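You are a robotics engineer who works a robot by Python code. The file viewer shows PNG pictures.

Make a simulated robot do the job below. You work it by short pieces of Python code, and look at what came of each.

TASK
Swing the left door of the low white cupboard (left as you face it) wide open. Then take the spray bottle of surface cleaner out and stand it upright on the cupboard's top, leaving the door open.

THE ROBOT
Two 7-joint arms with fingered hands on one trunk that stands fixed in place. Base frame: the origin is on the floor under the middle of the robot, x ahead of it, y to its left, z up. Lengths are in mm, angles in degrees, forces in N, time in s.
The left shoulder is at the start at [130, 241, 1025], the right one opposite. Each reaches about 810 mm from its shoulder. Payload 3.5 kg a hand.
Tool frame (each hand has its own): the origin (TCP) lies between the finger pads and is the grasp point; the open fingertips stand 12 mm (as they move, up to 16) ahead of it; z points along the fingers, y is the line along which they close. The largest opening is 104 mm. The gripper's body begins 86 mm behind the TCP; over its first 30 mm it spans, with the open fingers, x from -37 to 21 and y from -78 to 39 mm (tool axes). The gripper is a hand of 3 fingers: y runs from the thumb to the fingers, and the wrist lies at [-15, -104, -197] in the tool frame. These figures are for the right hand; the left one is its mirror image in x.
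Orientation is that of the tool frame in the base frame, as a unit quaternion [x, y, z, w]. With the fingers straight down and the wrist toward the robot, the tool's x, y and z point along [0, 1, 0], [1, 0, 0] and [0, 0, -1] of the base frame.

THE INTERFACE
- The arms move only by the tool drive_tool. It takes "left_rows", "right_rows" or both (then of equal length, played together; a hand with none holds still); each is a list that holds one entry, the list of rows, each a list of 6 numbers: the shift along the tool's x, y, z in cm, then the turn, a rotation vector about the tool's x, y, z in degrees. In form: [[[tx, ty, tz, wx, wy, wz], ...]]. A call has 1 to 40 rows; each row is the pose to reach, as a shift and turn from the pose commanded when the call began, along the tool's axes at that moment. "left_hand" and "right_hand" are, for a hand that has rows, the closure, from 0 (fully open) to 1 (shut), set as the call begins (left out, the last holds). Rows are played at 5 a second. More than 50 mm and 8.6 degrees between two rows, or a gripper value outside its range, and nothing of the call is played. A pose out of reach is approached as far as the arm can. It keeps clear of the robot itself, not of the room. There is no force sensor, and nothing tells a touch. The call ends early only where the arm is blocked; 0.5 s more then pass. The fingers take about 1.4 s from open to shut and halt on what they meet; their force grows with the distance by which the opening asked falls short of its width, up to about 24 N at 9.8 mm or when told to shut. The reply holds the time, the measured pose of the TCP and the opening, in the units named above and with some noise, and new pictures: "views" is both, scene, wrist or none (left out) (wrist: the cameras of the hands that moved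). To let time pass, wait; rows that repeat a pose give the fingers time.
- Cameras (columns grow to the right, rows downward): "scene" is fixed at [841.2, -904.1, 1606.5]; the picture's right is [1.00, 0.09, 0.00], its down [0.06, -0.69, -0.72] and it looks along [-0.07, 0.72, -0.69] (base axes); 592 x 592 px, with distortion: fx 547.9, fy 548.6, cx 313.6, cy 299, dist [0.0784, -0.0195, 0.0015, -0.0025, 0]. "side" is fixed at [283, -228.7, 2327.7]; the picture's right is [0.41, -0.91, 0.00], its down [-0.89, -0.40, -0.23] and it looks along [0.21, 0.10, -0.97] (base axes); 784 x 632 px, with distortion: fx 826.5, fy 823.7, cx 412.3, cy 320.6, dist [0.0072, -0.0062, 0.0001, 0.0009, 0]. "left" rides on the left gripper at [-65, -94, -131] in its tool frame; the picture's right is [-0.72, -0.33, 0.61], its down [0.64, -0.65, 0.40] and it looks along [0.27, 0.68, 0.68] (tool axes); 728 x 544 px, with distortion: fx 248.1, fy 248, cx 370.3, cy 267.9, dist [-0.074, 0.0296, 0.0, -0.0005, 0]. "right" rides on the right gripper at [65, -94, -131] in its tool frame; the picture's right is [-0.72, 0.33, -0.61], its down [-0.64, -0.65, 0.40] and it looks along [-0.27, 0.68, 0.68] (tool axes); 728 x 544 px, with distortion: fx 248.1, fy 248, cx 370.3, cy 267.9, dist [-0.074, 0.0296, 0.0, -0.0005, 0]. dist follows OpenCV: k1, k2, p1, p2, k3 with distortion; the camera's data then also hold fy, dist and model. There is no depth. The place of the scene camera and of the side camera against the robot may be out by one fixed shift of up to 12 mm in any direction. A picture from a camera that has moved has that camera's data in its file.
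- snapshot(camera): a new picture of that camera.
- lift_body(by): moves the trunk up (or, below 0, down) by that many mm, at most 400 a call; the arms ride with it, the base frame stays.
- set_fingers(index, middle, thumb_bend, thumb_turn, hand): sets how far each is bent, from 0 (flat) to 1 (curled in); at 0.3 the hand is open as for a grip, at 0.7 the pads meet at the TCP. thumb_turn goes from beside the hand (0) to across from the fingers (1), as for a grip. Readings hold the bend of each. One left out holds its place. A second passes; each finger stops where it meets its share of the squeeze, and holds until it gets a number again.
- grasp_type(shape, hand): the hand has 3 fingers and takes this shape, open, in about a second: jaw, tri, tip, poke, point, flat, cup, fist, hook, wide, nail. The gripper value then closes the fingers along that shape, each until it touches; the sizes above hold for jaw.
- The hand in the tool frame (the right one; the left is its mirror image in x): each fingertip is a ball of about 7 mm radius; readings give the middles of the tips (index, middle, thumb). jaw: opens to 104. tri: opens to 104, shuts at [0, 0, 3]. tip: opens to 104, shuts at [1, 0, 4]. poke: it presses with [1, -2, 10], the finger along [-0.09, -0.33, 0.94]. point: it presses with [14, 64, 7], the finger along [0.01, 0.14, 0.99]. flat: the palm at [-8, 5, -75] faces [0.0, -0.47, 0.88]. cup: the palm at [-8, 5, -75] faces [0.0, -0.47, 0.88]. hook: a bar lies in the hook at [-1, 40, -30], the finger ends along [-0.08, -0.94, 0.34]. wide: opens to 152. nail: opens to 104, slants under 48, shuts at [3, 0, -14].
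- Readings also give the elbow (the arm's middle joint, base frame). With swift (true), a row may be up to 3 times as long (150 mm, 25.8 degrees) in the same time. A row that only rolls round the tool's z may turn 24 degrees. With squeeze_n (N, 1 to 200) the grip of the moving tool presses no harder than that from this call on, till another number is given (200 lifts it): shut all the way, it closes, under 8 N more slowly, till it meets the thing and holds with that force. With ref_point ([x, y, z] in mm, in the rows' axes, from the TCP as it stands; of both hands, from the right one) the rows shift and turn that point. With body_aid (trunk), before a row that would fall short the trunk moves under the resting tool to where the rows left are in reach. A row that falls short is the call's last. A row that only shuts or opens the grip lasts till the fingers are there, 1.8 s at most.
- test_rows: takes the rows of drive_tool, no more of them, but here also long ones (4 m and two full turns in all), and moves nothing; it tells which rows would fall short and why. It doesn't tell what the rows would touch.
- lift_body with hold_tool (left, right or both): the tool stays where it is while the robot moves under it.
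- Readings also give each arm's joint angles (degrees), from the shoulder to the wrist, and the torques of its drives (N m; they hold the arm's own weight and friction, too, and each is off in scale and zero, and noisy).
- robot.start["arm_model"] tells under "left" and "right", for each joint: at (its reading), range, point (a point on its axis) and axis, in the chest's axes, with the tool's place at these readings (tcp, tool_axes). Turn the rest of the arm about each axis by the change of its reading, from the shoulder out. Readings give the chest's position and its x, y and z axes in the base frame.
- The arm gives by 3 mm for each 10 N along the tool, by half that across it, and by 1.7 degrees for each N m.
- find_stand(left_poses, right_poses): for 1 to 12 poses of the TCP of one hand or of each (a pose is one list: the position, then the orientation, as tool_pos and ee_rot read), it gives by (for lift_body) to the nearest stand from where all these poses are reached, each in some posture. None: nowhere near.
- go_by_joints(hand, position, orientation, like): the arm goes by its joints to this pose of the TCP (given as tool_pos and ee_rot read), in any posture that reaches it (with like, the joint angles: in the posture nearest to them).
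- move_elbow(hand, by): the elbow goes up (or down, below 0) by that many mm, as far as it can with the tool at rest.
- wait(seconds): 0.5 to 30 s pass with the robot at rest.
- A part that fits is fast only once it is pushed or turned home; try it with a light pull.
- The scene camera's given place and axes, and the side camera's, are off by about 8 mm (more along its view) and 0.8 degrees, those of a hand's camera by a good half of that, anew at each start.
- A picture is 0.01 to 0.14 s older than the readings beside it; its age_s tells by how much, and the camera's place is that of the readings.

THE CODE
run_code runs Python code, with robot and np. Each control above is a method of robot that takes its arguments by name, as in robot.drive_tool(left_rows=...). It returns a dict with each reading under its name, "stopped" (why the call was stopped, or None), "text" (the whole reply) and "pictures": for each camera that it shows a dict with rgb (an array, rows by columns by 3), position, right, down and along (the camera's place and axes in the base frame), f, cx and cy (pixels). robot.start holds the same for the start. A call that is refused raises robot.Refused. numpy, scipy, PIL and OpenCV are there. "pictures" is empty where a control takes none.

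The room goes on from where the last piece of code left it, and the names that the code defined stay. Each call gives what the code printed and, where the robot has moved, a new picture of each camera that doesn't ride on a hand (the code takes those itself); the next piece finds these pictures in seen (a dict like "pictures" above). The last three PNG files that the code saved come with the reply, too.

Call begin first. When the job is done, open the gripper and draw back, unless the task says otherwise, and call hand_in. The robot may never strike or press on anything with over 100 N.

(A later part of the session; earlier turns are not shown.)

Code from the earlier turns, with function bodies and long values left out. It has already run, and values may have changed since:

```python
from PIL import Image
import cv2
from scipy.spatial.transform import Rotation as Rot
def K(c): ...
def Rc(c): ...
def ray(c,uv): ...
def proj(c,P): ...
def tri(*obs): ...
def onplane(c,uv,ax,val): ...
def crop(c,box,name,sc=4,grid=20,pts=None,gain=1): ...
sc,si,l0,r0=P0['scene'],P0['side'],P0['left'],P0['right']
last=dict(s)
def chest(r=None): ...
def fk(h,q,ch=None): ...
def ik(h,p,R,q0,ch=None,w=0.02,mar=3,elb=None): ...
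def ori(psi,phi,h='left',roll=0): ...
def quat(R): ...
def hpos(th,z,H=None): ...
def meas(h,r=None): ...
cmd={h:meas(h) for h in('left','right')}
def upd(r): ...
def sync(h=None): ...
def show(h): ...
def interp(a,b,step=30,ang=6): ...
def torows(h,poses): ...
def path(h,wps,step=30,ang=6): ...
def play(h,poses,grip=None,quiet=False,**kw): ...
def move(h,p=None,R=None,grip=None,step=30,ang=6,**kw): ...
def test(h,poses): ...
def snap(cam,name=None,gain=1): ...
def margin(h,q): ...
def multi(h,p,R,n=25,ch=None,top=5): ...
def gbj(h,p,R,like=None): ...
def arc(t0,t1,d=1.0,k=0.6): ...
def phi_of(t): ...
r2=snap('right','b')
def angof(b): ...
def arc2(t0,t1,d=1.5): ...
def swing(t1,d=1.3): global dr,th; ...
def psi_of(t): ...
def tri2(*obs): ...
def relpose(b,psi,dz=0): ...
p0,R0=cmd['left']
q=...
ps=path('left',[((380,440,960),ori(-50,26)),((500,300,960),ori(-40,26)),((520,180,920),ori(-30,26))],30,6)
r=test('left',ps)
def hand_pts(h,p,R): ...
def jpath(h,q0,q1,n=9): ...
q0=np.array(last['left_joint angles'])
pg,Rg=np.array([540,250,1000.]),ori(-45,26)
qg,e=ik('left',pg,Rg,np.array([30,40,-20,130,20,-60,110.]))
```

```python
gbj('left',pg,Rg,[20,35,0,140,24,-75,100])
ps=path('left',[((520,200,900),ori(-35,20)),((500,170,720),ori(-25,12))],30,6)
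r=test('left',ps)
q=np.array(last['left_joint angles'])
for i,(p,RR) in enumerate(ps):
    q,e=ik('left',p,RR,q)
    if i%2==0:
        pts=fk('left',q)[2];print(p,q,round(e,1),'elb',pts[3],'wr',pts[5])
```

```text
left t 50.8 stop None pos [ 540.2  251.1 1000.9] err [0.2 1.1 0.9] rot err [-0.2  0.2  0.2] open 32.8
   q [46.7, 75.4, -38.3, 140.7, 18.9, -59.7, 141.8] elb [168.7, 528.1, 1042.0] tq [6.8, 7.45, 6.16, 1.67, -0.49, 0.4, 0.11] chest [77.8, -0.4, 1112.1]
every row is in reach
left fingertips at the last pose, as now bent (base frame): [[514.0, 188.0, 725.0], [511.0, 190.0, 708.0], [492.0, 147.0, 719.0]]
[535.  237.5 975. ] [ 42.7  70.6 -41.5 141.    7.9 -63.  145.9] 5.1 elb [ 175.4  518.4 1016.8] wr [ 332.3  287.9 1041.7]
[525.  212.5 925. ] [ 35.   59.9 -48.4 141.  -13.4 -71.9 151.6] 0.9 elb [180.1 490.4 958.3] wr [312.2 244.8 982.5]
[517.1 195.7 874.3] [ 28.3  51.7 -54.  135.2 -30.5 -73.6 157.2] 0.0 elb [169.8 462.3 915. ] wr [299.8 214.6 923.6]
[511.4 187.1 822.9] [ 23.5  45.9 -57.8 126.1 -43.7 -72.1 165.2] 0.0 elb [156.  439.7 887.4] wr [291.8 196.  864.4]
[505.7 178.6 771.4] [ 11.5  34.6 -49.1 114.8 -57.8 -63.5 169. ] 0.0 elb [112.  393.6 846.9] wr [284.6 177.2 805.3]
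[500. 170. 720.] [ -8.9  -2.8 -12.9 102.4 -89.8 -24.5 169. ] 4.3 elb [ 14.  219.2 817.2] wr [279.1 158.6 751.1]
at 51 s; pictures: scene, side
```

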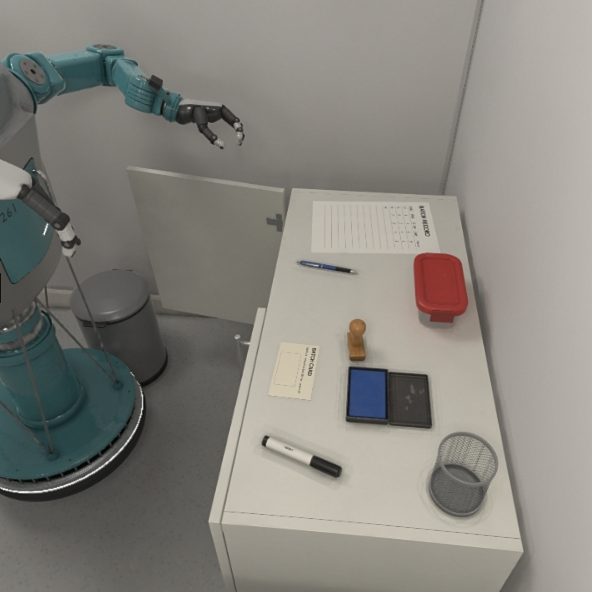

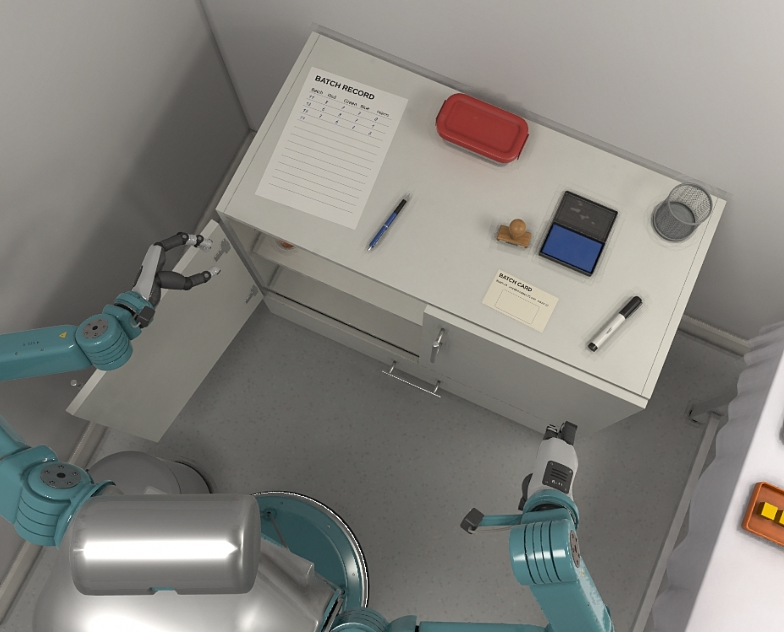

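```python
def chest_at(dz):  # dz relative to the start stand
    x=111.5-0.41*dz;z=1031.1+dz;a=np.radians(17.95-0.0655*dz)
    return np.array([x,0,z]),Rot.from_euler('y',a).as_matrix()
for dz in (-125,-60,0):
  for psi in (0,25):
    print('dz',dz,'psi',psi)
    multi('left',np.array([755,280,630.]),ori(psi,10),14,chest_at(dz),top=3)
print('inter')
pg,Rg=np.array([540,100,900.]),ori(-30,15)
sols=multi('left',pg,Rg,25,top=6)
```

```text
dz -125 psi 0
   [ 53.1  22.4 -43.   88.4 133.3  76.7 -12.6] mar 31 elb [329.4 337.1 651.6] wr [558.1 175.6 649.4]
   [ 44.3   9.3 -23.3  88.4 -59.3 -63.3 156.7] mar 15 elb [299.2 277.9 620.9] wr [558.1 175.6 649.4]
   [ 110.7   24.  -133.6   88.4   11.7  -95.3 -138.4] mar 13 elb [461.6 344.3 850.8] wr [558.1 175.6 649.4]
dz -125 psi 25
   [ 64.1   5.2 -42.8  63.5 126.   96.8  -5.7] mar 18 elb [383.1 248.6 671.9] wr [620.7 102.2 649.4]
   [ 102.1   11.1 -120.2   63.5 -154.7  107.5   35. ] mar 8 elb [469.  274.  810.1] wr [620.6 102.2 649.4]
   [ 80.3  14.5 -77.8  63.5 161.  108.8  10.7] mar 3 elb [426.9 288.6 727.3] wr [620.6 102.2 649.4]
dz -60 psi 0
   [ 41.6  -8.5  -0.   67.1  90.7  40.8 -10.7] mar 14 elb [282.2 195.7 692.5] wr [558.1 175.6 649.4]
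   [  99.6   12.2 -144.    67.    18.8  -84.  -129.8] mar 3 elb [441.4 287.9 877.7] wr [558.1 175.6 649.4]
   [  99.7   12.2 -144.    67.  -161.    84.    50.1] mar 3 elb [441.5 287.5 877.8] wr [558.4 175.1 649.7]
dz -60 psi 25
   [  68.8   -5.8  -42.7   24.9  -55.4  -83.6 -165. ] mar 7 elb [387.  190.5 775.7] wr [620.7 102.2 649.4]
   [ 66.1 -17.7  17.2  25.   64.7  70.5  13.9] mar 5 elb [376.5 156.9 774.9] wr [620.6 102.2 649.4]
   [  65.6  -13.1   -5.    24.8  -93.   -75.4 -167.3] mar 5 elb [378.2 169.8 771.6] wr [620.7 102.2 649.4]
dz 0 psi 0
   [ 54.4   3.4 -39.1  32.8 109.2  56.4  20.2] mar 26 elb [328.1 240.5 795.2] wr [558.1 175.6 649.4]
   [  66.6    9.2  -89.9   32.8  -26.8  -67.3 -149. ] mar 23 elb [357.6 260.5 825.3] wr [558.1 175.6 649.4]
   [50.8 -6.2 -1.9 32.9 72.2 45.2 20. ] mar 17 elb [317.3 206.8 788.6] wr [558.1 175.6 649.4]
dz 0 psi 25
inter
   [ 27.2  21.9 -50.4 127.1 138.1  78.8 -39.9] mar 17 elb [188.6 332.  833.8] wr [319.4 106.8 936.5]
   [ 54.2  33.4 -78.9 127.1 -30.9 -95.8 162.9] mar 9 elb [279.4 382.7 912. ] wr [319.4 106.8 936.5]
   [ 112.    12.7 -140.1  127.1   10.9 -107.5 -136.2] mar 7 elb [ 395.2  288.4 1135.5] wr [319.4 106.8 936.5]
   [  86.8   30.4 -113.1  127.1  -12.5 -107.  -169. ] mar 3 elb [ 357.7  370.1 1023.4] wr [319.4 106.8 936.5]
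   [  77.    33.2 -102.8  127.1  161.   104.5    1.6] mar 3 elb [336.5 381.6 987. ] wr [319.4 106.9 936.5]
at 51 s; pictures: none, as the robot has not moved
```

```python
q0=np.array(last['left_joint angles'])
for pg in (np.array([540,100,950.]),np.array([540,120,1020.])):
    Rg=ori(-35,15)
    qg,e=ik('left',pg,Rg,np.array([27,22,-50,127,138,79,-40.]));print(qg,e)
    jpath('left',q0,qg)
```

```text
[ 32.3  23.9 -47.  134.4 149.2  81.4 -47.4] 0.0030758635608507
[ 540.2  249.6 1000.8] elb [ 168.5  527.5 1043.4] wr [ 336.3  305.6 1073.8] hand minz 993 maxy 352 miny 201
[491.9 142.  978. ] elb [ 183.3  515.1 1014. ] wr [ 341.1  287.7 1055.8] hand minz 967 maxy 255 miny 122
[ 436.2   66.8 1007.2] elb [195.5 499.2 985. ] wr [ 343.8  268.  1039.1] hand minz 996 maxy 188 miny 55
[ 401.3   34.4 1066.2] elb [205.  479.9 957. ] wr [ 344.5  246.6 1024.2] hand minz 1009 maxy 182 miny 22
[ 402.4   40.4 1124.6] elb [211.8 457.5 930.3] wr [ 343.1  223.9 1011.3] hand minz 1028 maxy 183 miny 29
[ 438.8   69.7 1153.2] elb [215.8 432.3 905.6] wr [ 339.9  200.1 1000.8] hand minz 1038 maxy 178 miny 46
[ 493.9  101.4 1131.7] elb [217.1 404.6 883.2] wr [335.  175.7 993. ] hand minz 1026 maxy 204 miny 58
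[ 538.2  114.8 1057.2] elb [216.  374.8 863.6] wr [328.5 150.8 988.1] hand minz 989 maxy 208 miny 61
[540. 100. 950.] elb [212.5 343.3 847.2] wr [320.8 126.  986.5] hand minz 933 maxy 193 miny 44
[ 41.3  23.4 -40.7 141.  160.6  91.9 -55.4] 0.8276308813004432
[ 540.2  249.6 1000.8] elb [ 168.5  527.5 1043.4] wr [ 336.3  305.6 1073.8] hand minz 993 maxy 352 miny 201
[487.3 133.9 994.7] elb [ 185.4  515.1 1015.8] wr [ 339.2  286.3 1064.6] hand minz 985 maxy 247 miny 116
[ 425.    59.6 1043.6] elb [200.8 499.1 989.1] wr [ 340.6  266.3 1057.2] hand minz 1021 maxy 184 miny 48
[ 384.9   37.5 1120.4] elb [214.4 479.7 963.8] wr [ 340.6  245.8 1051.8] hand minz 1048 maxy 190 miny 26
[ 384.5   59.  1191.3] elb [226.3 457.2 940.2] wr [ 339.2  225.  1048.4] hand minz 1079 maxy 195 miny 48
[ 424.5  102.3 1225.7] elb [236.2 431.9 918.7] wr [ 336.5  204.3 1047.2] hand minz 1098 maxy 208 miny 71
[ 486.7  139.3 1203.9] elb [244.1 404.1 899.5] wr [ 332.6  184.  1048.1] hand minz 1091 maxy 236 miny 90
[ 537.3  146.5 1126.8] elb [249.9 374.2 883. ] wr [ 327.6  164.3 1051.1] hand minz 1056 maxy 235 miny 90
[ 540.7  119.7 1019.8] elb [253.7 342.6 869.3] wr [ 321.5  145.6 1056.3] hand minz 1003 maxy 212 miny 64
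at 51 s; pictures: none, as the robot has not moved
```

```python
r=upd(robot.lift_body(by=100));sync();show('left');show('right')
print(last['chest axes'],last['trunk travel left (down, up)'])
pg=np.array([520,100,1020.]);Rg=ori(-35,15)
qg,e=ik('left',pg,Rg,np.array([27,22,-50,127,138,79,-40.]));print(qg,e)
jpath('left',np.array(last['left_joint angles']),qg,5)
gbj('left',pg,Rg,qg)
```

```text
left t 52.6 stop None pos [ 539.7  250.5 1097.9] err [0. 0. 0.] rot err [0. 0. 0.] open 32.8
   q [25.7, 47.3, -10.1, 133.5, 24.0, -68.7, 109.3] elb [158.4, 458.5, 1019.8] tq [8.31, 7.23, 4.82, 3.45, -0.26, 0.71, 0.14] chest [44.8, 0.2, 1211.9]
right t 52.6 stop None pos [ 421.6 -369.2 1279.5] err [0. 0. 0.] rot err [0. 0. 0.] open 103.6
   q [104.8, 64.7, -40.4, 105.9, 84.1, -115.0, 34.7] elb [206.6, -505.4, 1250.9] tq [12.47, -1.01, 3.19, -0.55, -0.23, 0.28, 0.08] chest [44.8, 0.2, 1211.9]
[[0.9923, 0.0, -0.1237], [0.0, 1.0, 0.0], [0.1237, 0.0001, 0.9923]] [-305.0, 449.0]
[ 26.3  25.8 -49.1 128.6 147.   76.2 -41.4] 0.0017555239956695134
[ 540.4  250.5 1099.8] elb [ 157.9  459.  1021. ] wr [ 337.   307.1 1173.4] hand minz 1092 maxy 353 miny 202
[ 460.8   77.6 1138.7] elb [164.5 434.9 999.3] wr [ 341.9  267.1 1136.1] hand minz 1105 maxy 189 miny 66
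[ 424.8   57.  1226.8] elb [169.5 408.8 980.1] wr [ 337.5  222.  1103.5] hand minz 1125 maxy 177 miny 43
[ 492.7  103.6 1205.3] elb [173.  381.1 963.7] wr [ 323.8  174.1 1076.7] hand minz 1104 maxy 206 miny 58
[ 520.  100. 1020.] elb [174.8 352.2 950.1] wr [ 300.8  126.  1056.5] hand minz 1003 maxy 193 miny 44
left t 56.2 stop None pos [ 519.4  100.1 1018.8] err [-0.6  0.1 -1.2] rot err [-0.2 -0.1  0.2] open 32.8
   q [35.9, 31.8, -59.8, 128.6, 149.3, 82.1, -31.7] elb [204.9, 378.1, 980.6] tq [8.32, 2.17, 4.57, 4.62, -0.67, -0.36, 0.11] chest [44.4, 0.5, 1211.2]
at 56 s; pictures: scene, side
```

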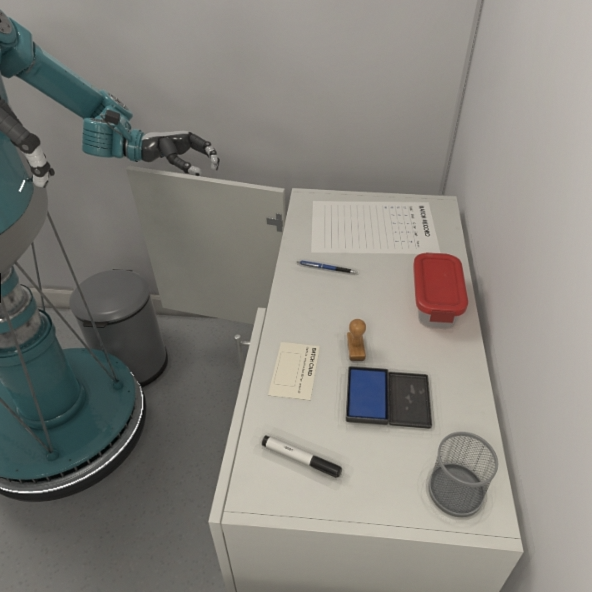

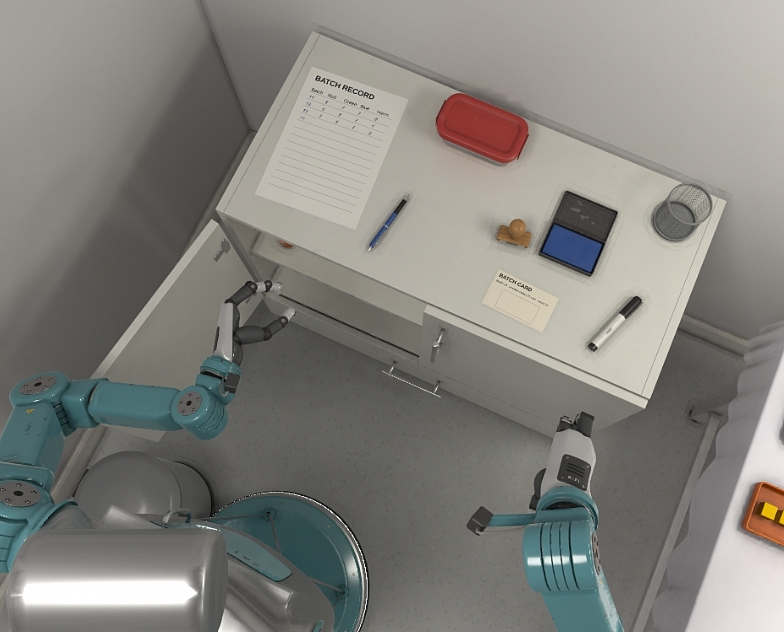

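```python
ps=path('left',[((540,130,880),ori(-28,12)),((550,150,770),ori(-22,10))],30,6)
r=test('left',ps)
if 'every row' in r['text']:
    play('left',ps[:5]);play('left',ps[5:])
l3=snap('left','a',1.4)
```

```text
every row is in reach
left fingertips at the last pose, as now bent (base frame): [[563.0, 169.0, 775.0], [560.0, 171.0, 759.0], [544.0, 127.0, 770.0]]
left t 57.7 stop None pos [537.3 129.3 881.6] err [-2.7 -0.7  1.6] rot err [-0.  -0.1 -0.3] open 32.8
   q [26.3, 28.9, -63.2, 102.7, 128.8, 69.7, -6.5] elb [167.6, 365.9, 949.5] tq [7.6, 1.36, 4.21, 4.92, -0.61, 0.12, 0.09] chest [44.5, 0.5, 1211.0]
left t 59.0 stop None pos [549.6 149.2 770.9] err [-0.4 -0.8  0.9] rot err [ 0.2 -0.2 -0.1] open 32.8
   q [26.4, 18.0, -66.9, 69.8, 115.3, 67.0, 18.9] elb [171.3, 308.1, 935.0] tq [7.9, 0.95, 3.42, 4.29, -0.52, 0.42, 0.05] chest [44.6, 0.6, 1211.0]
at 59 s; pictures: scene, side, a.png
```

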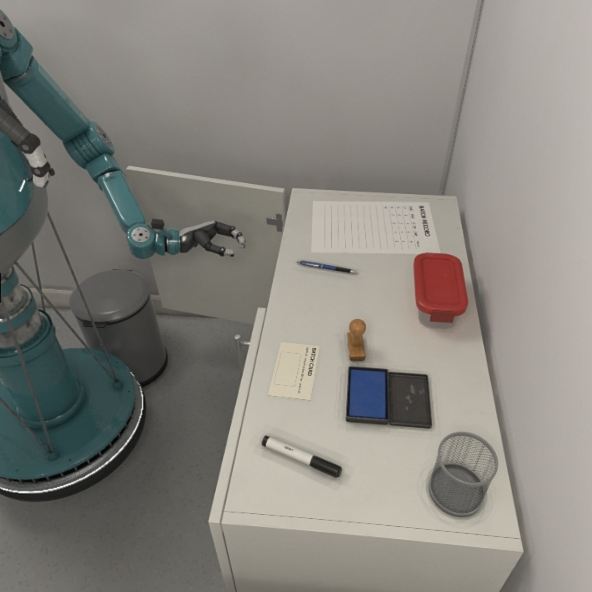

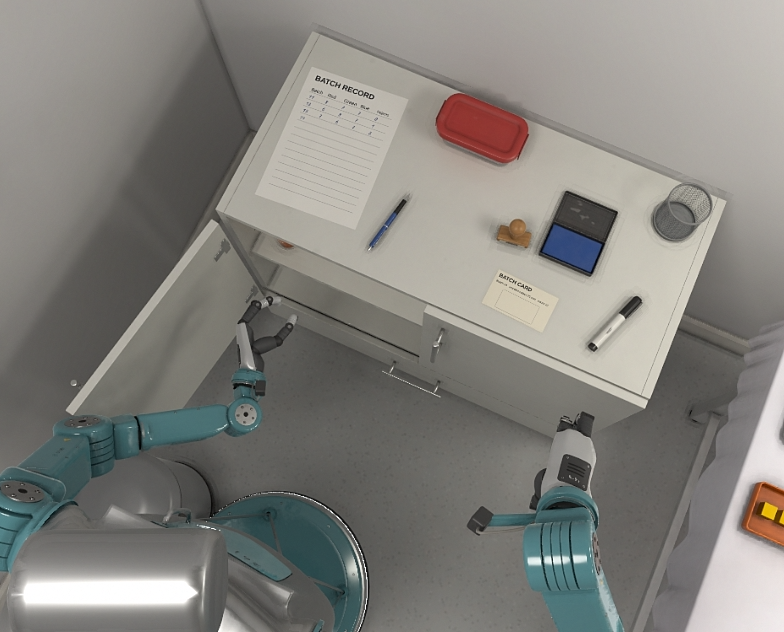

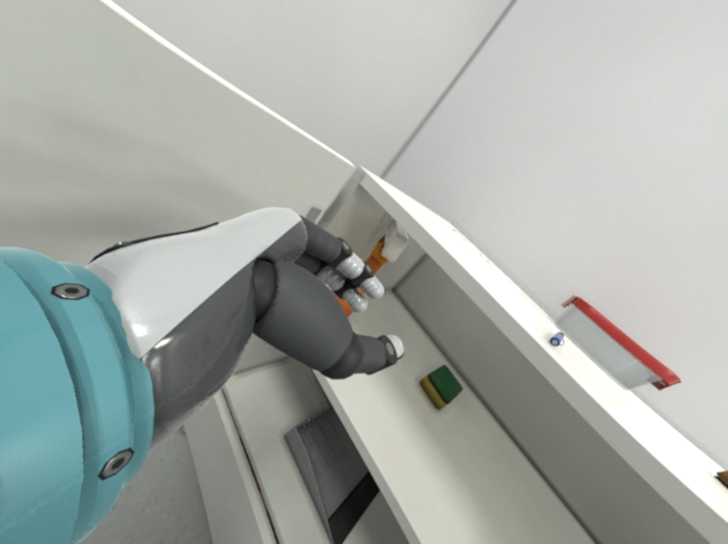

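```python
r=upd(robot.lift_body(by=-120));sync();show('left');show('right')
ps=path('left',[((570,200,630),ori(5,8))],30,6)
r=test('left',ps)
if 'every row' in r['text']:
    play('left',ps,grip=0.2)
l4=snap('left','a',1.4)
```

```text
left t 61.0 stop None pos [548.2 150.7 650.4] err [0. 0. 0.] rot err [0. 0. 0.] open 32.8
   q [8.2, 3.5, -27.6, 78.5, 83.0, 43.0, 11.5] elb [101.2, 244.9, 782.6] tq [5.32, -0.86, 0.35, 5.34, -0.5, 0.39, 0.13] chest [84.6, -0.9, 1091.3]
right t 61.0 stop None pos [ 419.2 -370.2 1160.1] err [0. 0. 0.] rot err [0. 0. 0.] open 103.6
   q [116.3, 70.7, -42.7, 112.1, 91.6, -115.3, 38.5] elb [215.8, -521.9, 1133.5] tq [9.15, -0.97, 2.42, -0.59, -0.28, 0.33, 0.08] chest [84.6, -0.9, 1091.3]
every row is in reach
left fingertips at the last pose, as now bent (base frame): [[575.0, 222.0, 635.0], [572.0, 222.0, 618.0], [577.0, 176.0, 629.0]]
left t 62.5 stop None pos [572.3 199.2 630.8] err [ 2.3 -0.8  0.8] rot err [-0.1 -0.1 -0.2] open 82.3
   q [24.2, -5.3, -31.0, 50.8, 88.7, 72.1, 22.4] elb [182.1, 199.3, 797.0] tq [6.66, -3.35, 0.68, 4.97, -0.54, 0.34, 0.06] chest [86.0, 0.7, 1090.7]
at 62 s; pictures: scene, side, a.png
```

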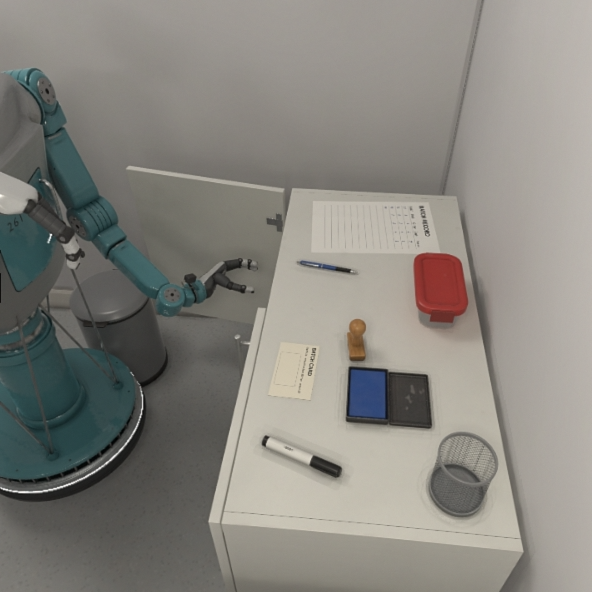

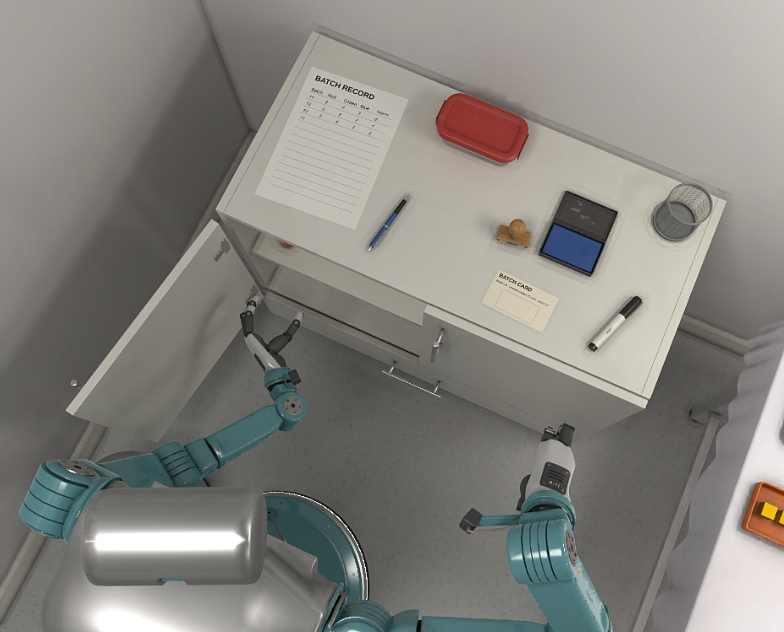

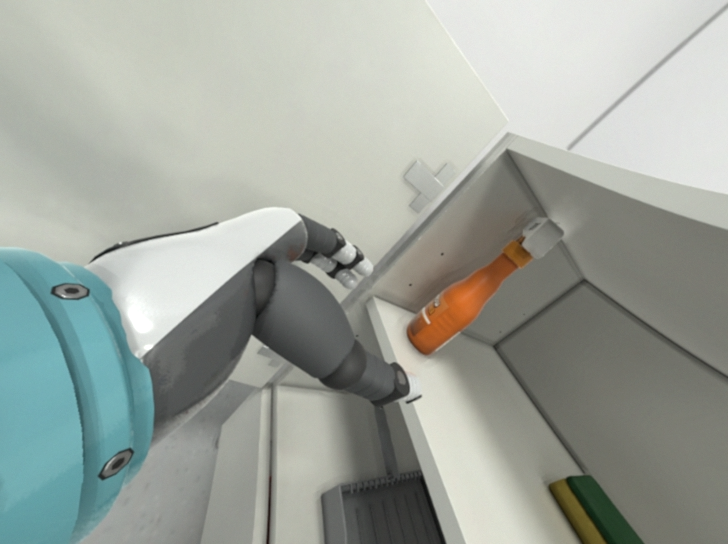

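```python
def rect(c,target,f=900,W=700,H=800,level=False):
    o=np.array(c['position'],float);a=np.array(target,float)-o
    if level:
        a2=a.copy();a2[2]=0;d=np.linalg.norm(a2);cy=H/2+f*a[2]/d;a=a2
    else: cy=H/2
    a/=np.linalg.norm(a);r=np.cross(a,[0,0,1.]);r/=np.linalg.norm(r);dn=np.cross(a,r)
    u,v=np.meshgrid(np.arange(W),np.arange(H))
    D=a+((u-W/2)/f)[...,None]*r+((v-cy)/f)[...,None]*dn
    uv=proj(c,o+D.reshape(-1,3)*100).reshape(H,W,2).astype(np.float32)
    im=cv2.remap(c['rgb'],uv[...,0],uv[...,1],cv2.INTER_CUBIC)
    return dict(rgb=im,position=o,right=r,down=dn,along=a,f=f,fy=f,cx=W/2,cy=cy,dist=np.zeros(5))
def save(c,name,pts=None,gain=1.5,grid=50):
    H,W=c['rgb'].shape[:2];crop(c,(0,0,W,H),name,1,grid,pts,gain)
v4=rect(l4,(760,250,640),900,level=True);save(v4,'a')
vr=rect(r2,(740,200,600),1600);save(vr,'b')
v3=rect(l3,(760,250,640),900,level=True);save(v3,'c')
```

```text
at 62 s; pictures: a.png, b.png, c.png
```

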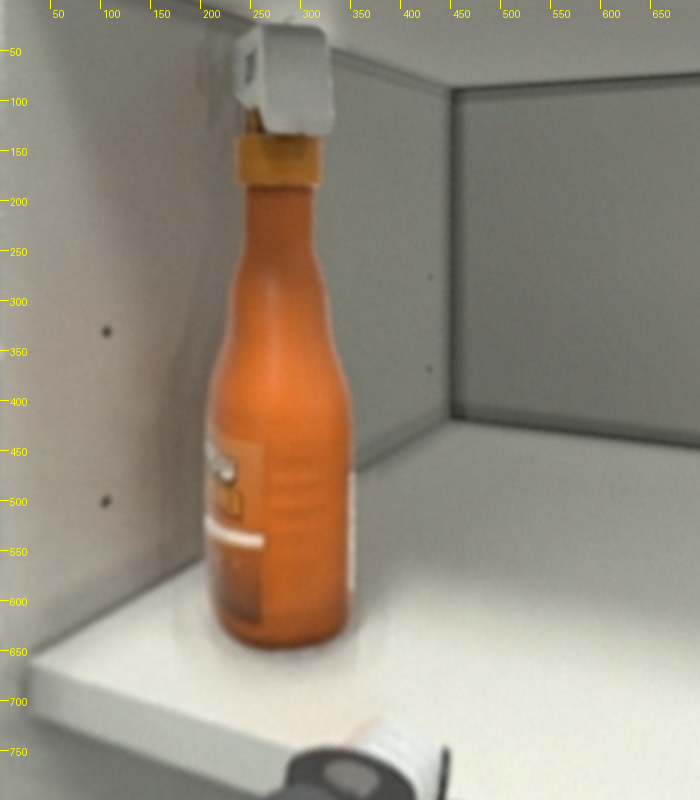

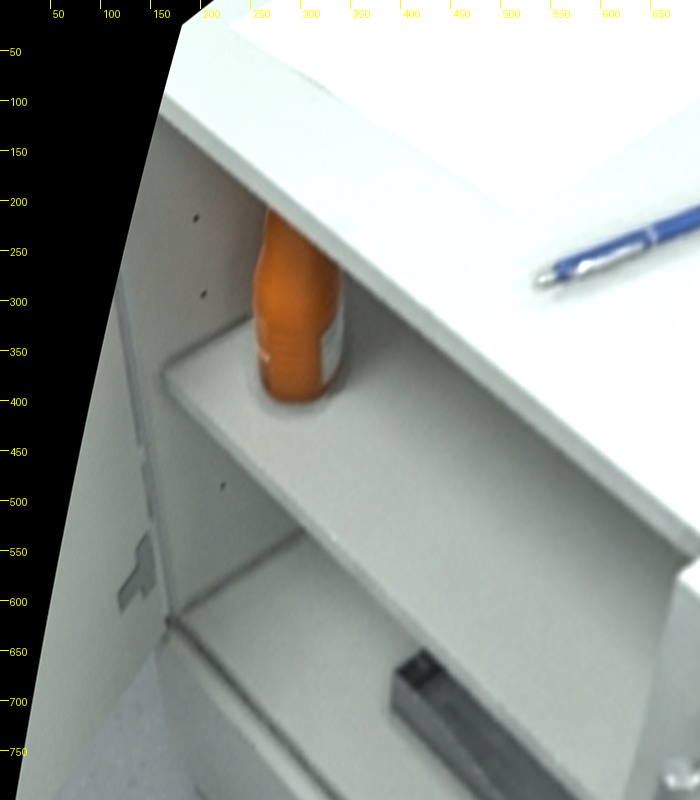

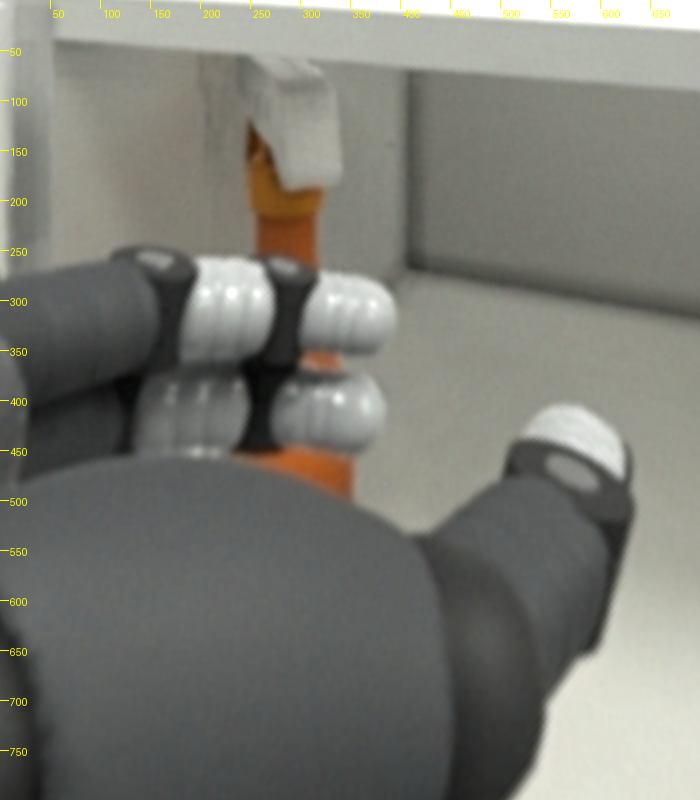

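```python
print('shelf corner',tri((v4,(31,661)),(vr,(165,374))))
print('hole1',tri((v4,(106,331)),(vr,(196,218))),'hole2',tri((v4,(105,501)),(vr,(204,294))))
print('collar bottom',tri((v4,(278,184)),(v3,(285,208))))
print('axis',tri2((v4,(279,500)),(vr,(299,320))))
print('back corner',tri((v4,(455,417)),(v3,(411,266))))
ps=path('left',[((560,270,650),ori(-12,8))],30,6)
r=test('left',ps)
q,e=ik('left',*ps[-1],np.array(last['left_joint angles']));print(q,fk('left',q)[2][3:6],hand_pts('left',*ps[-1])[:,1].max())
```

```text
shelf corner (array([685.7, 330. , 555.8]), array([4.3, 4.3]))
hole1 (array([724.7, 334.1, 664.2]), array([2.5, 2.5])) hole2 (array([726.2, 335.6, 598.3]), array([2.8, 2.8]))
collar bottom (array([750.3, 275.8, 721.1]), array([0.1, 0.1]))
axis (array([768., 286.]), array([0., 0.]))
back corner (array([1088.2,  329.7,  557.7]), array([0.1, 0.1]))
every row is in reach
left fingertips at the last pose, as now bent (base frame): [[576.0, 315.0, 655.0], [574.0, 316.0, 638.0], [554.0, 220.0, 649.0]]
[ 12.1  17.1 -31.2  77.9  95.8  52.9  18. ] [[121.4 315.5 792.6]
 [188.9 289.  733.5]
 [345.2 209.  662.5]] 351.42865480833234
at 62 s; pictures: scene, side
```

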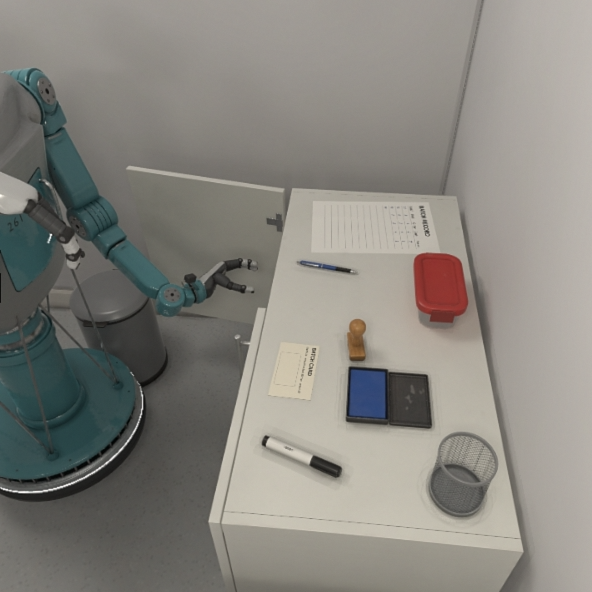

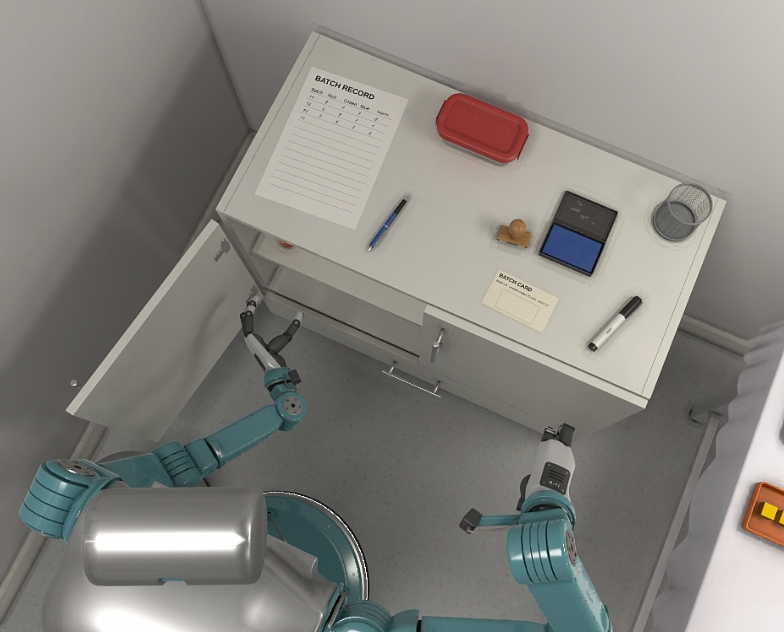

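```python
def go(h,wps,grip=None,step=30,ang=6,**kw):
    ps=path(h,wps,step,ang)
    r=robot.test_rows(**{h+'_rows':[torows(h,ps[:40])]})
    if 'every row' not in r['text']:
        print('NOT MOVED',r['text']);return None
    return play(h,ps,grip,**kw)
go('left',[((555,235,600),ori(-12,5))],grip=0.5)
l5=snap('left')
v5=rect(l5,(760,280,660),1000,level=True);save(v5,'a')
go('left',[((620,120,620),ori(10,8))])
l6=snap('left')
v6=rect(l6,(760,280,660),1000,level=True);save(v6,'b')
Image.fromarray(np.clip(l6['rgb']*1.5,0,255).astype(np.uint8)).save('c.png')
```

```text
left t 63.5 stop None pos [555.3 233.3 600. ] err [ 0.3 -1.7  0. ] rot err [-0.2 -0.4  0.1] open 49.6
   q [21.0, 10.5, -43.1, 53.3, 88.2, 62.6, 38.1] elb [163.8, 274.5, 790.5] tq [6.5, 0.56, 1.92, 4.31, -0.37, 0.64, 0.05] chest [86.1, 0.4, 1091.1]
NOT MOVED left hand would fall short: row 4, 5 (row 4: the arm is stretched; short by 23.0 mm and 4.0 degrees; the last pose is in reach with the trunk moved by -100.0 mm; with body_aid the robot looks for a place from which the rows are in reach)
left fingertips at the last pose, as now bent (base frame): [[621.0, 151.0, 625.0], [618.0, 152.0, 608.0], [630.0, 89.0, 619.0]]
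at 63 s; pictures: scene, side, a.png, b.png, c.png
```

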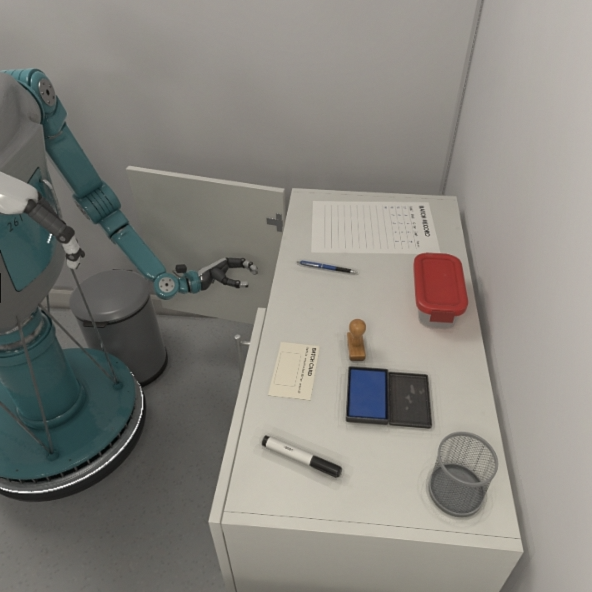

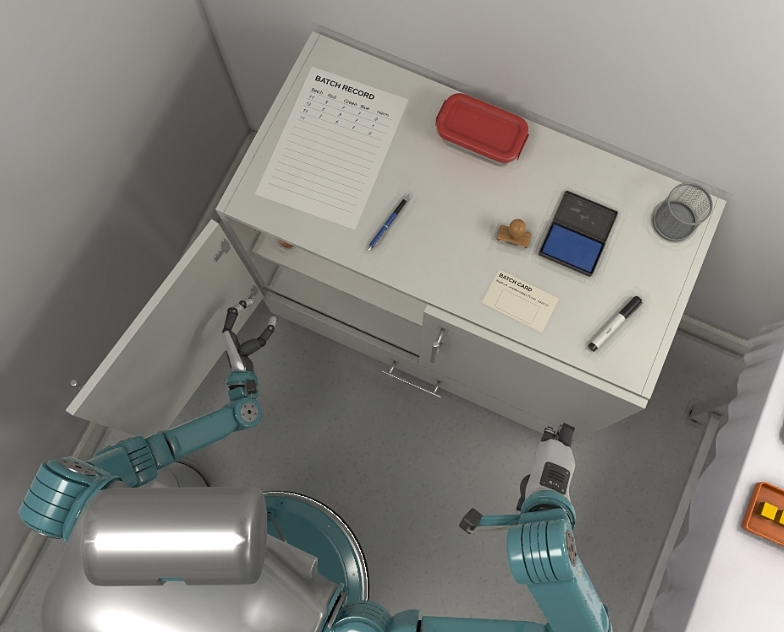

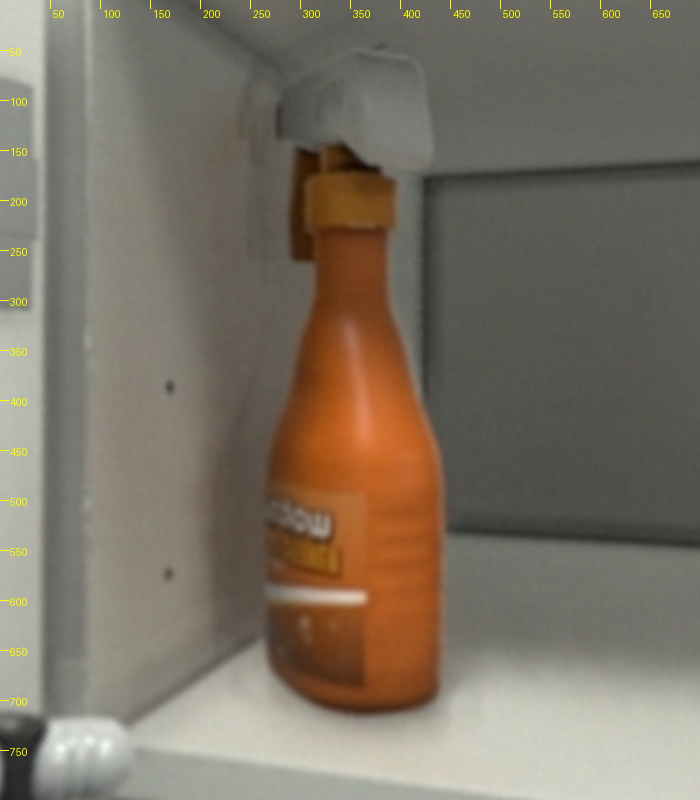

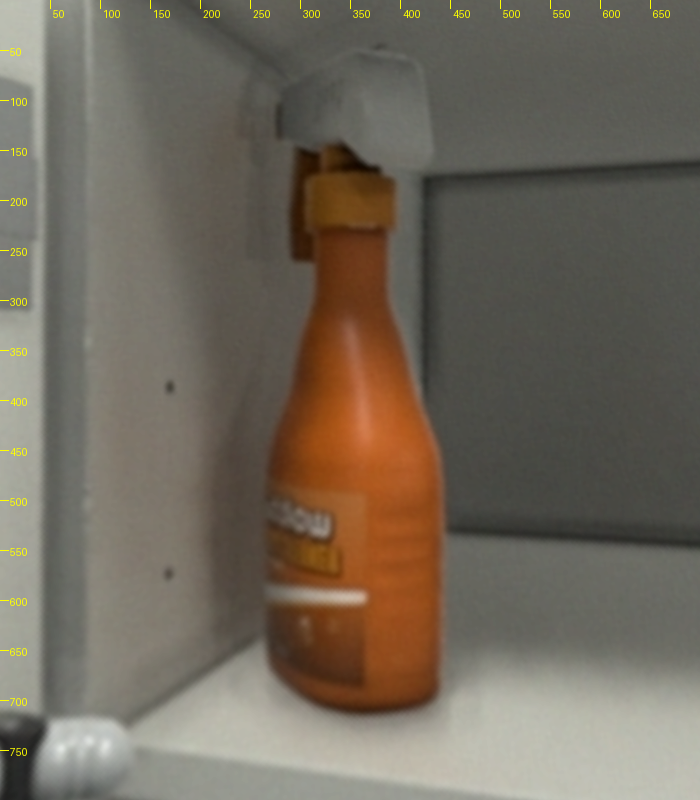

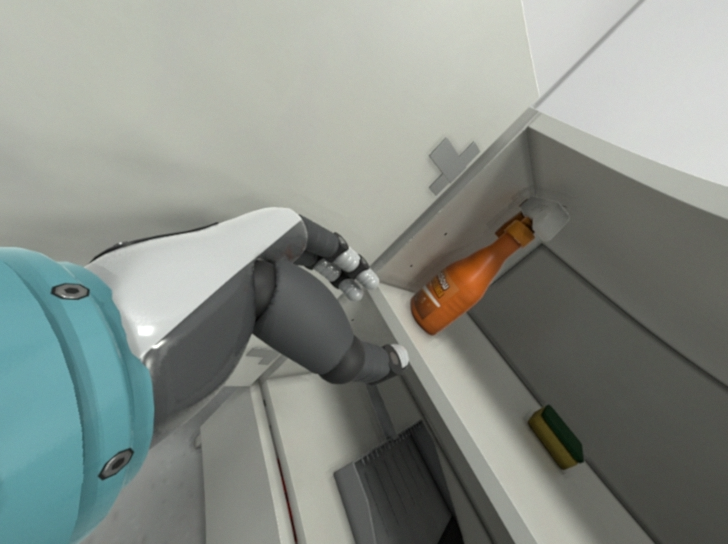

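```python
go('left',[((600,140,710),ori(5,8))])
r=upd(robot.lift_body(by=-90));sync();show('left');show('right');print(last['chest axes'],last['trunk travel left (down, up)'])
go('left',[((640,110,620),ori(12,6))])
l6=snap('left')
v6=rect(l6,(760,280,660),900,level=True);save(v6,'b')
Image.fromarray(np.clip(l6['rgb']*1.5,0,255).astype(np.uint8)).save('c.png')
```

```text
left t 65.2 stop None pos [600.5 137.4 711.2] err [ 0.5 -2.6  1.2] rot err [-0.3 -0.2 -0.1] open 51.8
   q [31.6, -4.5, -45.8, 62.7, 105.0, 84.2, 6.4] elb [217.5, 197.5, 804.7] tq [8.25, -3.19, 1.33, 5.42, -0.81, 0.12, 0.13] chest [86.4, 0.8, 1090.2]
left t 66.8 stop None pos [601.  140.3 620.4] err [0. 0. 0.] rot err [0. 0. 0.] open 51.8
   q [35.1, 0.9, -53.6, 72.1, 109.4, 91.6, 5.1] elb [236.7, 219.7, 706.2] tq [8.22, -3.59, 1.73, 4.76, -0.69, 0.08, 0.13] chest [123.6, 0.0, 1000.5]
right t 66.8 stop None pos [ 419.4 -368.1 1070.9] err [0. 0. 0.] rot err [0. 0. 0.] open 103.6
   q [130.8, 75.9, -47.4, 116.8, 98.8, -115.5, 41.4] elb [225.0, -528.3, 1046.6] tq [7.35, -2.25, 1.84, -1.0, -0.43, 0.39, 0.03] chest [123.6, 0.0, 1000.5]
[[0.9382, 0.0, -0.346], [0.0, 1.0, 0.0], [0.346, 0.0, 0.9382]] [-95.0, 659.0]
left t 67.8 stop None pos [641.4 108.7 619.6] err [ 1.4 -1.3 -0.4] rot err [ 0.2  0.1 -0.1] open 51.8
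   q [49.3, -13.0, -56.6, 41.5, 115.8, 95.9, 17.4] elb [295.4, 149.8, 746.1] tq [9.53, -4.65, 1.5, 4.74, -0.62, 0.31, 0.04] chest [124.0, -0.2, 1000.5]
at 68 s; pictures: scene, side, b.png, c.png
```

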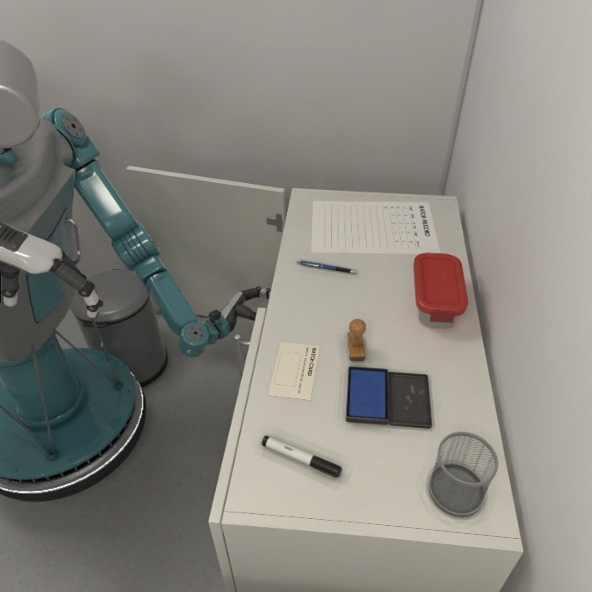

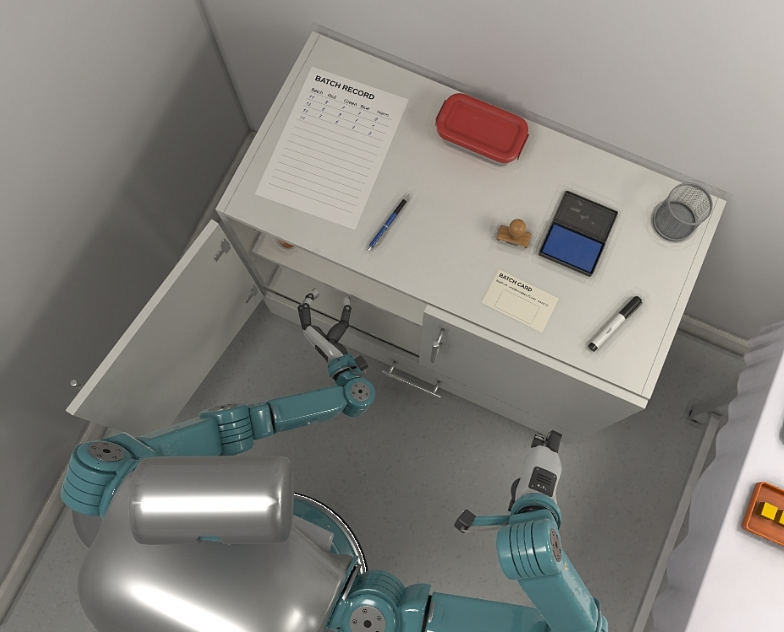

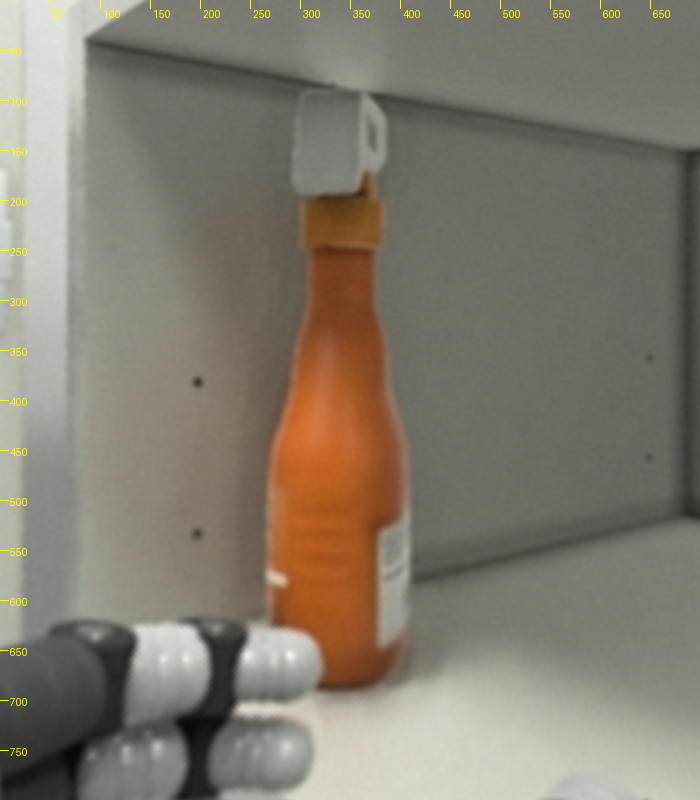

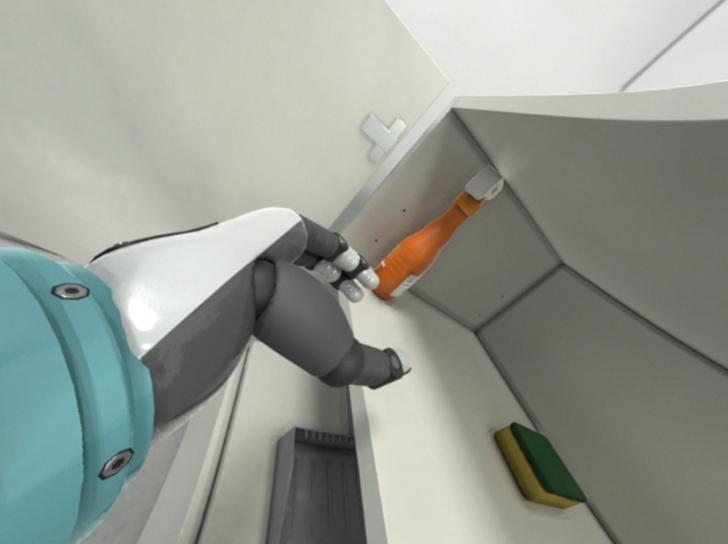

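```python
print('neck',tri2((v4,(279.5,215)),(v5,(351,260)),(v6,(342,280))))
print('body',tri2((v4,(279,500)),(v5,(353,560)),(v6,(339,550))))
print('collar bottom',tri((v4,(278,183)),(v5,(351,229)),(v6,(341,247))))
print('hole1',tri((v4,(106,331)),(v5,(170,387)),(v6,(198,382))))
print('hole2',tri((v4,(105,501)),(v5,(168,574)),(v6,(197,534))))
print('ceil back',tri((v4,(453,90)),(v5,(427,178)),(v6,(688,153))))
print('shelf back',tri((v4,(455,417)),(v6,(690,517))))
print('ceil front',tri((l4,(506,149)),(l5,(528,127)),(l6,(453,107))))
print('shelf front',tri((v4,(31,661)),(v5,(110,741))))
B=tri2((v4,(279,500)),(v5,(353,560)),(v6,(339,550)))[0]
for v,(a,b),row in ((v4,(204,355),500),(v5,(265,442),560),(v6,(268,410),550)):
    d=B-v['position'][:2];D=np.linalg.norm(d)
    d1=ray(v,(a,row))[1];d2=ray(v,(b,row))[1]
    w=D*(np.arctan2(d1[1],d1[0])-np.arctan2(d2[1],d2[0]))
    print('heading %.1f dist %.0f width %.1f'%(np.degrees(np.arctan2(d[1],d[0])),D,w))
def zat(v,uv,dd=0):
    o,d=ray(v,uv);D=np.linalg.norm(B-o[:2])+dd;return o[2]+d[2]/np.linalg.norm(d[:2])*D
print('top',zat(v5,(380,46),-10),zat(v6,(335,85),-10),'trigger bottom',zat(v5,(303,260),30),'shoulder',zat(v5,(353,470)),'neck end',zat(v5,(353,300)),'bottom',zat(v5,(353,712),-35),zat(v4,(279,647),-38))
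for row,(a,b) in ((260,(314,388)),(350,(300,406)),(400,(286,422)),(450,(269,439))):
    print(zat(v5,(353,row)),(b-a)/1000*np.linalg.norm(B-v5['position'][:2]))
for row,(a,b) in ((280,(308,376)),(350,(298,386)),(400,(287,394)),(450,(273,406))):
    print(zat(v6,(340,row)),(b-a)/900*np.linalg.norm(B-v6['position'][:2]))
```

```text
neck (array([754.3, 277.7]), array([0.2, 0.1, 0.1]))
body (array([751.6, 276.1]), array([0.1, 0.1, 0. ]))
collar bottom (array([753.7, 277.7, 721.5]), array([0.2, 0.1, 0.1]))
hole1 (array([718.8, 331.5, 665.7]), array([0.4, 0.5, 0.2]))
hole2 (array([718.7, 332. , 601.8]), array([0.2, 0.3, 0.1]))
ceil back (array([1074.6,  326. ,  798.2]), array([0.4, 0.5, 0.3]))
shelf back (array([1076.7,  325.5,  559.6]), array([0.8, 0.8]))
ceil front (array([670.7, 330.3, 801.6]), array([1.1, 0.4, 1.3]))
shelf front (array([683.1, 332.9, 557.5]), array([0.1, 0.1]))
heading 31.5 dist 343 width 57.1
heading 17.6 dist 355 width 62.7
heading 53.2 dist 355 width 55.9
top 782.8613169072578 782.5800585311063 trigger bottom 713.0963381205225 shoulder 635.4823712613724 neck end 695.8610426429055 bottom 561.7676476323726 563.6047483526604
710.0677888503251 26.282598754622267
678.102609883631 37.648046864729196
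660.3441771243565 48.30315446795444
642.5857443650821 60.37894308494305
708.1644787092898 26.804471147633464
680.573343867105 34.68813913223154
660.8653904084016 42.177623717599715
641.1574369496981 52.42639209757722
at 68 s; pictures: none, as the robot has not moved
```

```python
print('cart',onplane(si,(745,360),2,750),onplane(si,(700,630),2,750),tri((r0,(488,369)),(r2,(402,315))))
go('left',[((620,130,640),ori(15,12))])
r=upd(robot.lift_body(by=-85,hold_tool='left'));print(r['stopped']);sync();show('left');show('right');print(last['chest axes'],last['trunk travel left (down, up)'])
B=np.array([752.,276.3])
for psi in (35,40,44):
    Rb=ori(psi,15);f=np.array([np.cos(np.radians(psi)),np.sin(np.radians(psi)),0])
    Gb=np.r_[B,620]+f*4
    ps=path('left',[(Gb-f*110,Rb),(Gb,Rb)],25,6)
    print(psi);test('left',ps)
    q=np.array(last['left_joint angles'])
    for p,RR in ps: q,e=ik('left',p,RR,q)
    print(q,e,fk('left',q)[2][3:7])
```

```text
cart [ 817.9 -693.3  750. ] [ 314.6 -782.   750. ] (array([ 879.9, -712.8,  757.9]), array([45.2, 45.2]))
left t 68.8 stop None pos [621.5 128.5 638.4] err [ 1.5 -1.5 -1.6] rot err [0.1 0.1 0. ] open 51.8
   q [48.2, -4.4, -61.4, 62.0, 125.3, 105.6, 5.0] elb [295.3, 190.7, 736.3] tq [9.28, -3.42, 2.37, 4.34, -0.57, 0.34, 0.06] chest [124.0, 0.0, 1000.5]
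None
left t 70.7 stop None pos [622.1 129.1 640.3] err [0. 0. 0.] rot err [0. 0. 0.] open 51.8
   q [51.0, 0.2, -59.4, 89.7, 116.1, 115.2, -15.6] elb [315.9, 218.7, 637.9] tq [8.04, -3.56, 2.18, 4.55, -0.52, -0.23, 0.16] chest [164.6, 0.1, 917.6]
right t 70.7 stop None pos [ 418.5 -369.9  986.9] err [0. 0. 0.] rot err [0. 0. 0.] open 103.6
   q [154.8, 81.4, -61.0, 120.9, 106.1, -114.9, 43.1] elb [226.4, -536.1, 962.8] tq [5.21, -4.51, 1.6, -1.38, -0.45, 0.36, 0.04] chest [164.6, 0.1, 917.6]
[[0.8892, 0.0, -0.4576], [0.0, 1.0, 0.0], [0.4576, 0.0, 0.8892]] [-10.0, 744.0]
35
every row is in reach
left fingertips at the last pose, as now bent (base frame): [[741.0, 309.0, 623.0], [737.0, 306.0, 607.0], [777.0, 252.0, 618.0]]
[ 70.5  -6.  -31.3  44.  119.7  97.6  -2.4] 0.0036446779252458576 [[404.7 194.  707.9]
 [486.1 163.8 672.9]
 [655.8  81.6 656.5]
 [671.6 133.  645.1]]
40
every row is in reach
left fingertips at the last pose, as now bent (base frame): [[738.0, 307.0, 623.0], [734.0, 305.0, 607.0], [779.0, 255.0, 618.0]]
[ 77.  -11.4 -24.5  28.7 115.6  97.3   4.1] 0.009910339117314608 [[423.2 169.2 738.9]
 [501.2 143.8 693.9]
 [673.2  73.9 656.5]
 [684.4 126.5 645.1]]
44
left hand would fall short: row 10 (row 10: the arm is stretched; short by 16.0 mm and 0.0 degrees; no clear posture reaches the last pose from here; it does with the tool turned by [-3.0, -3.0, -14.0] degrees about the base axes; with body_aid the robot looks for a place from which the rows are in reach)
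left fingertips at the last pose, as now bent (base frame): [[736.0, 306.0, 623.0], [732.0, 303.0, 607.0], [780.0, 256.0, 618.0]]
[ 85.2 -15.4 -16.5  11.4 111.7  95.9  12.3] 5.651195823758311 [[441.8 152.6 779. ]
 [513.2 130.7 722.5]
 [681.5  71.1 659.5]
 [689.6 124.2 647.8]]
at 71 s; pictures: scene, side
```

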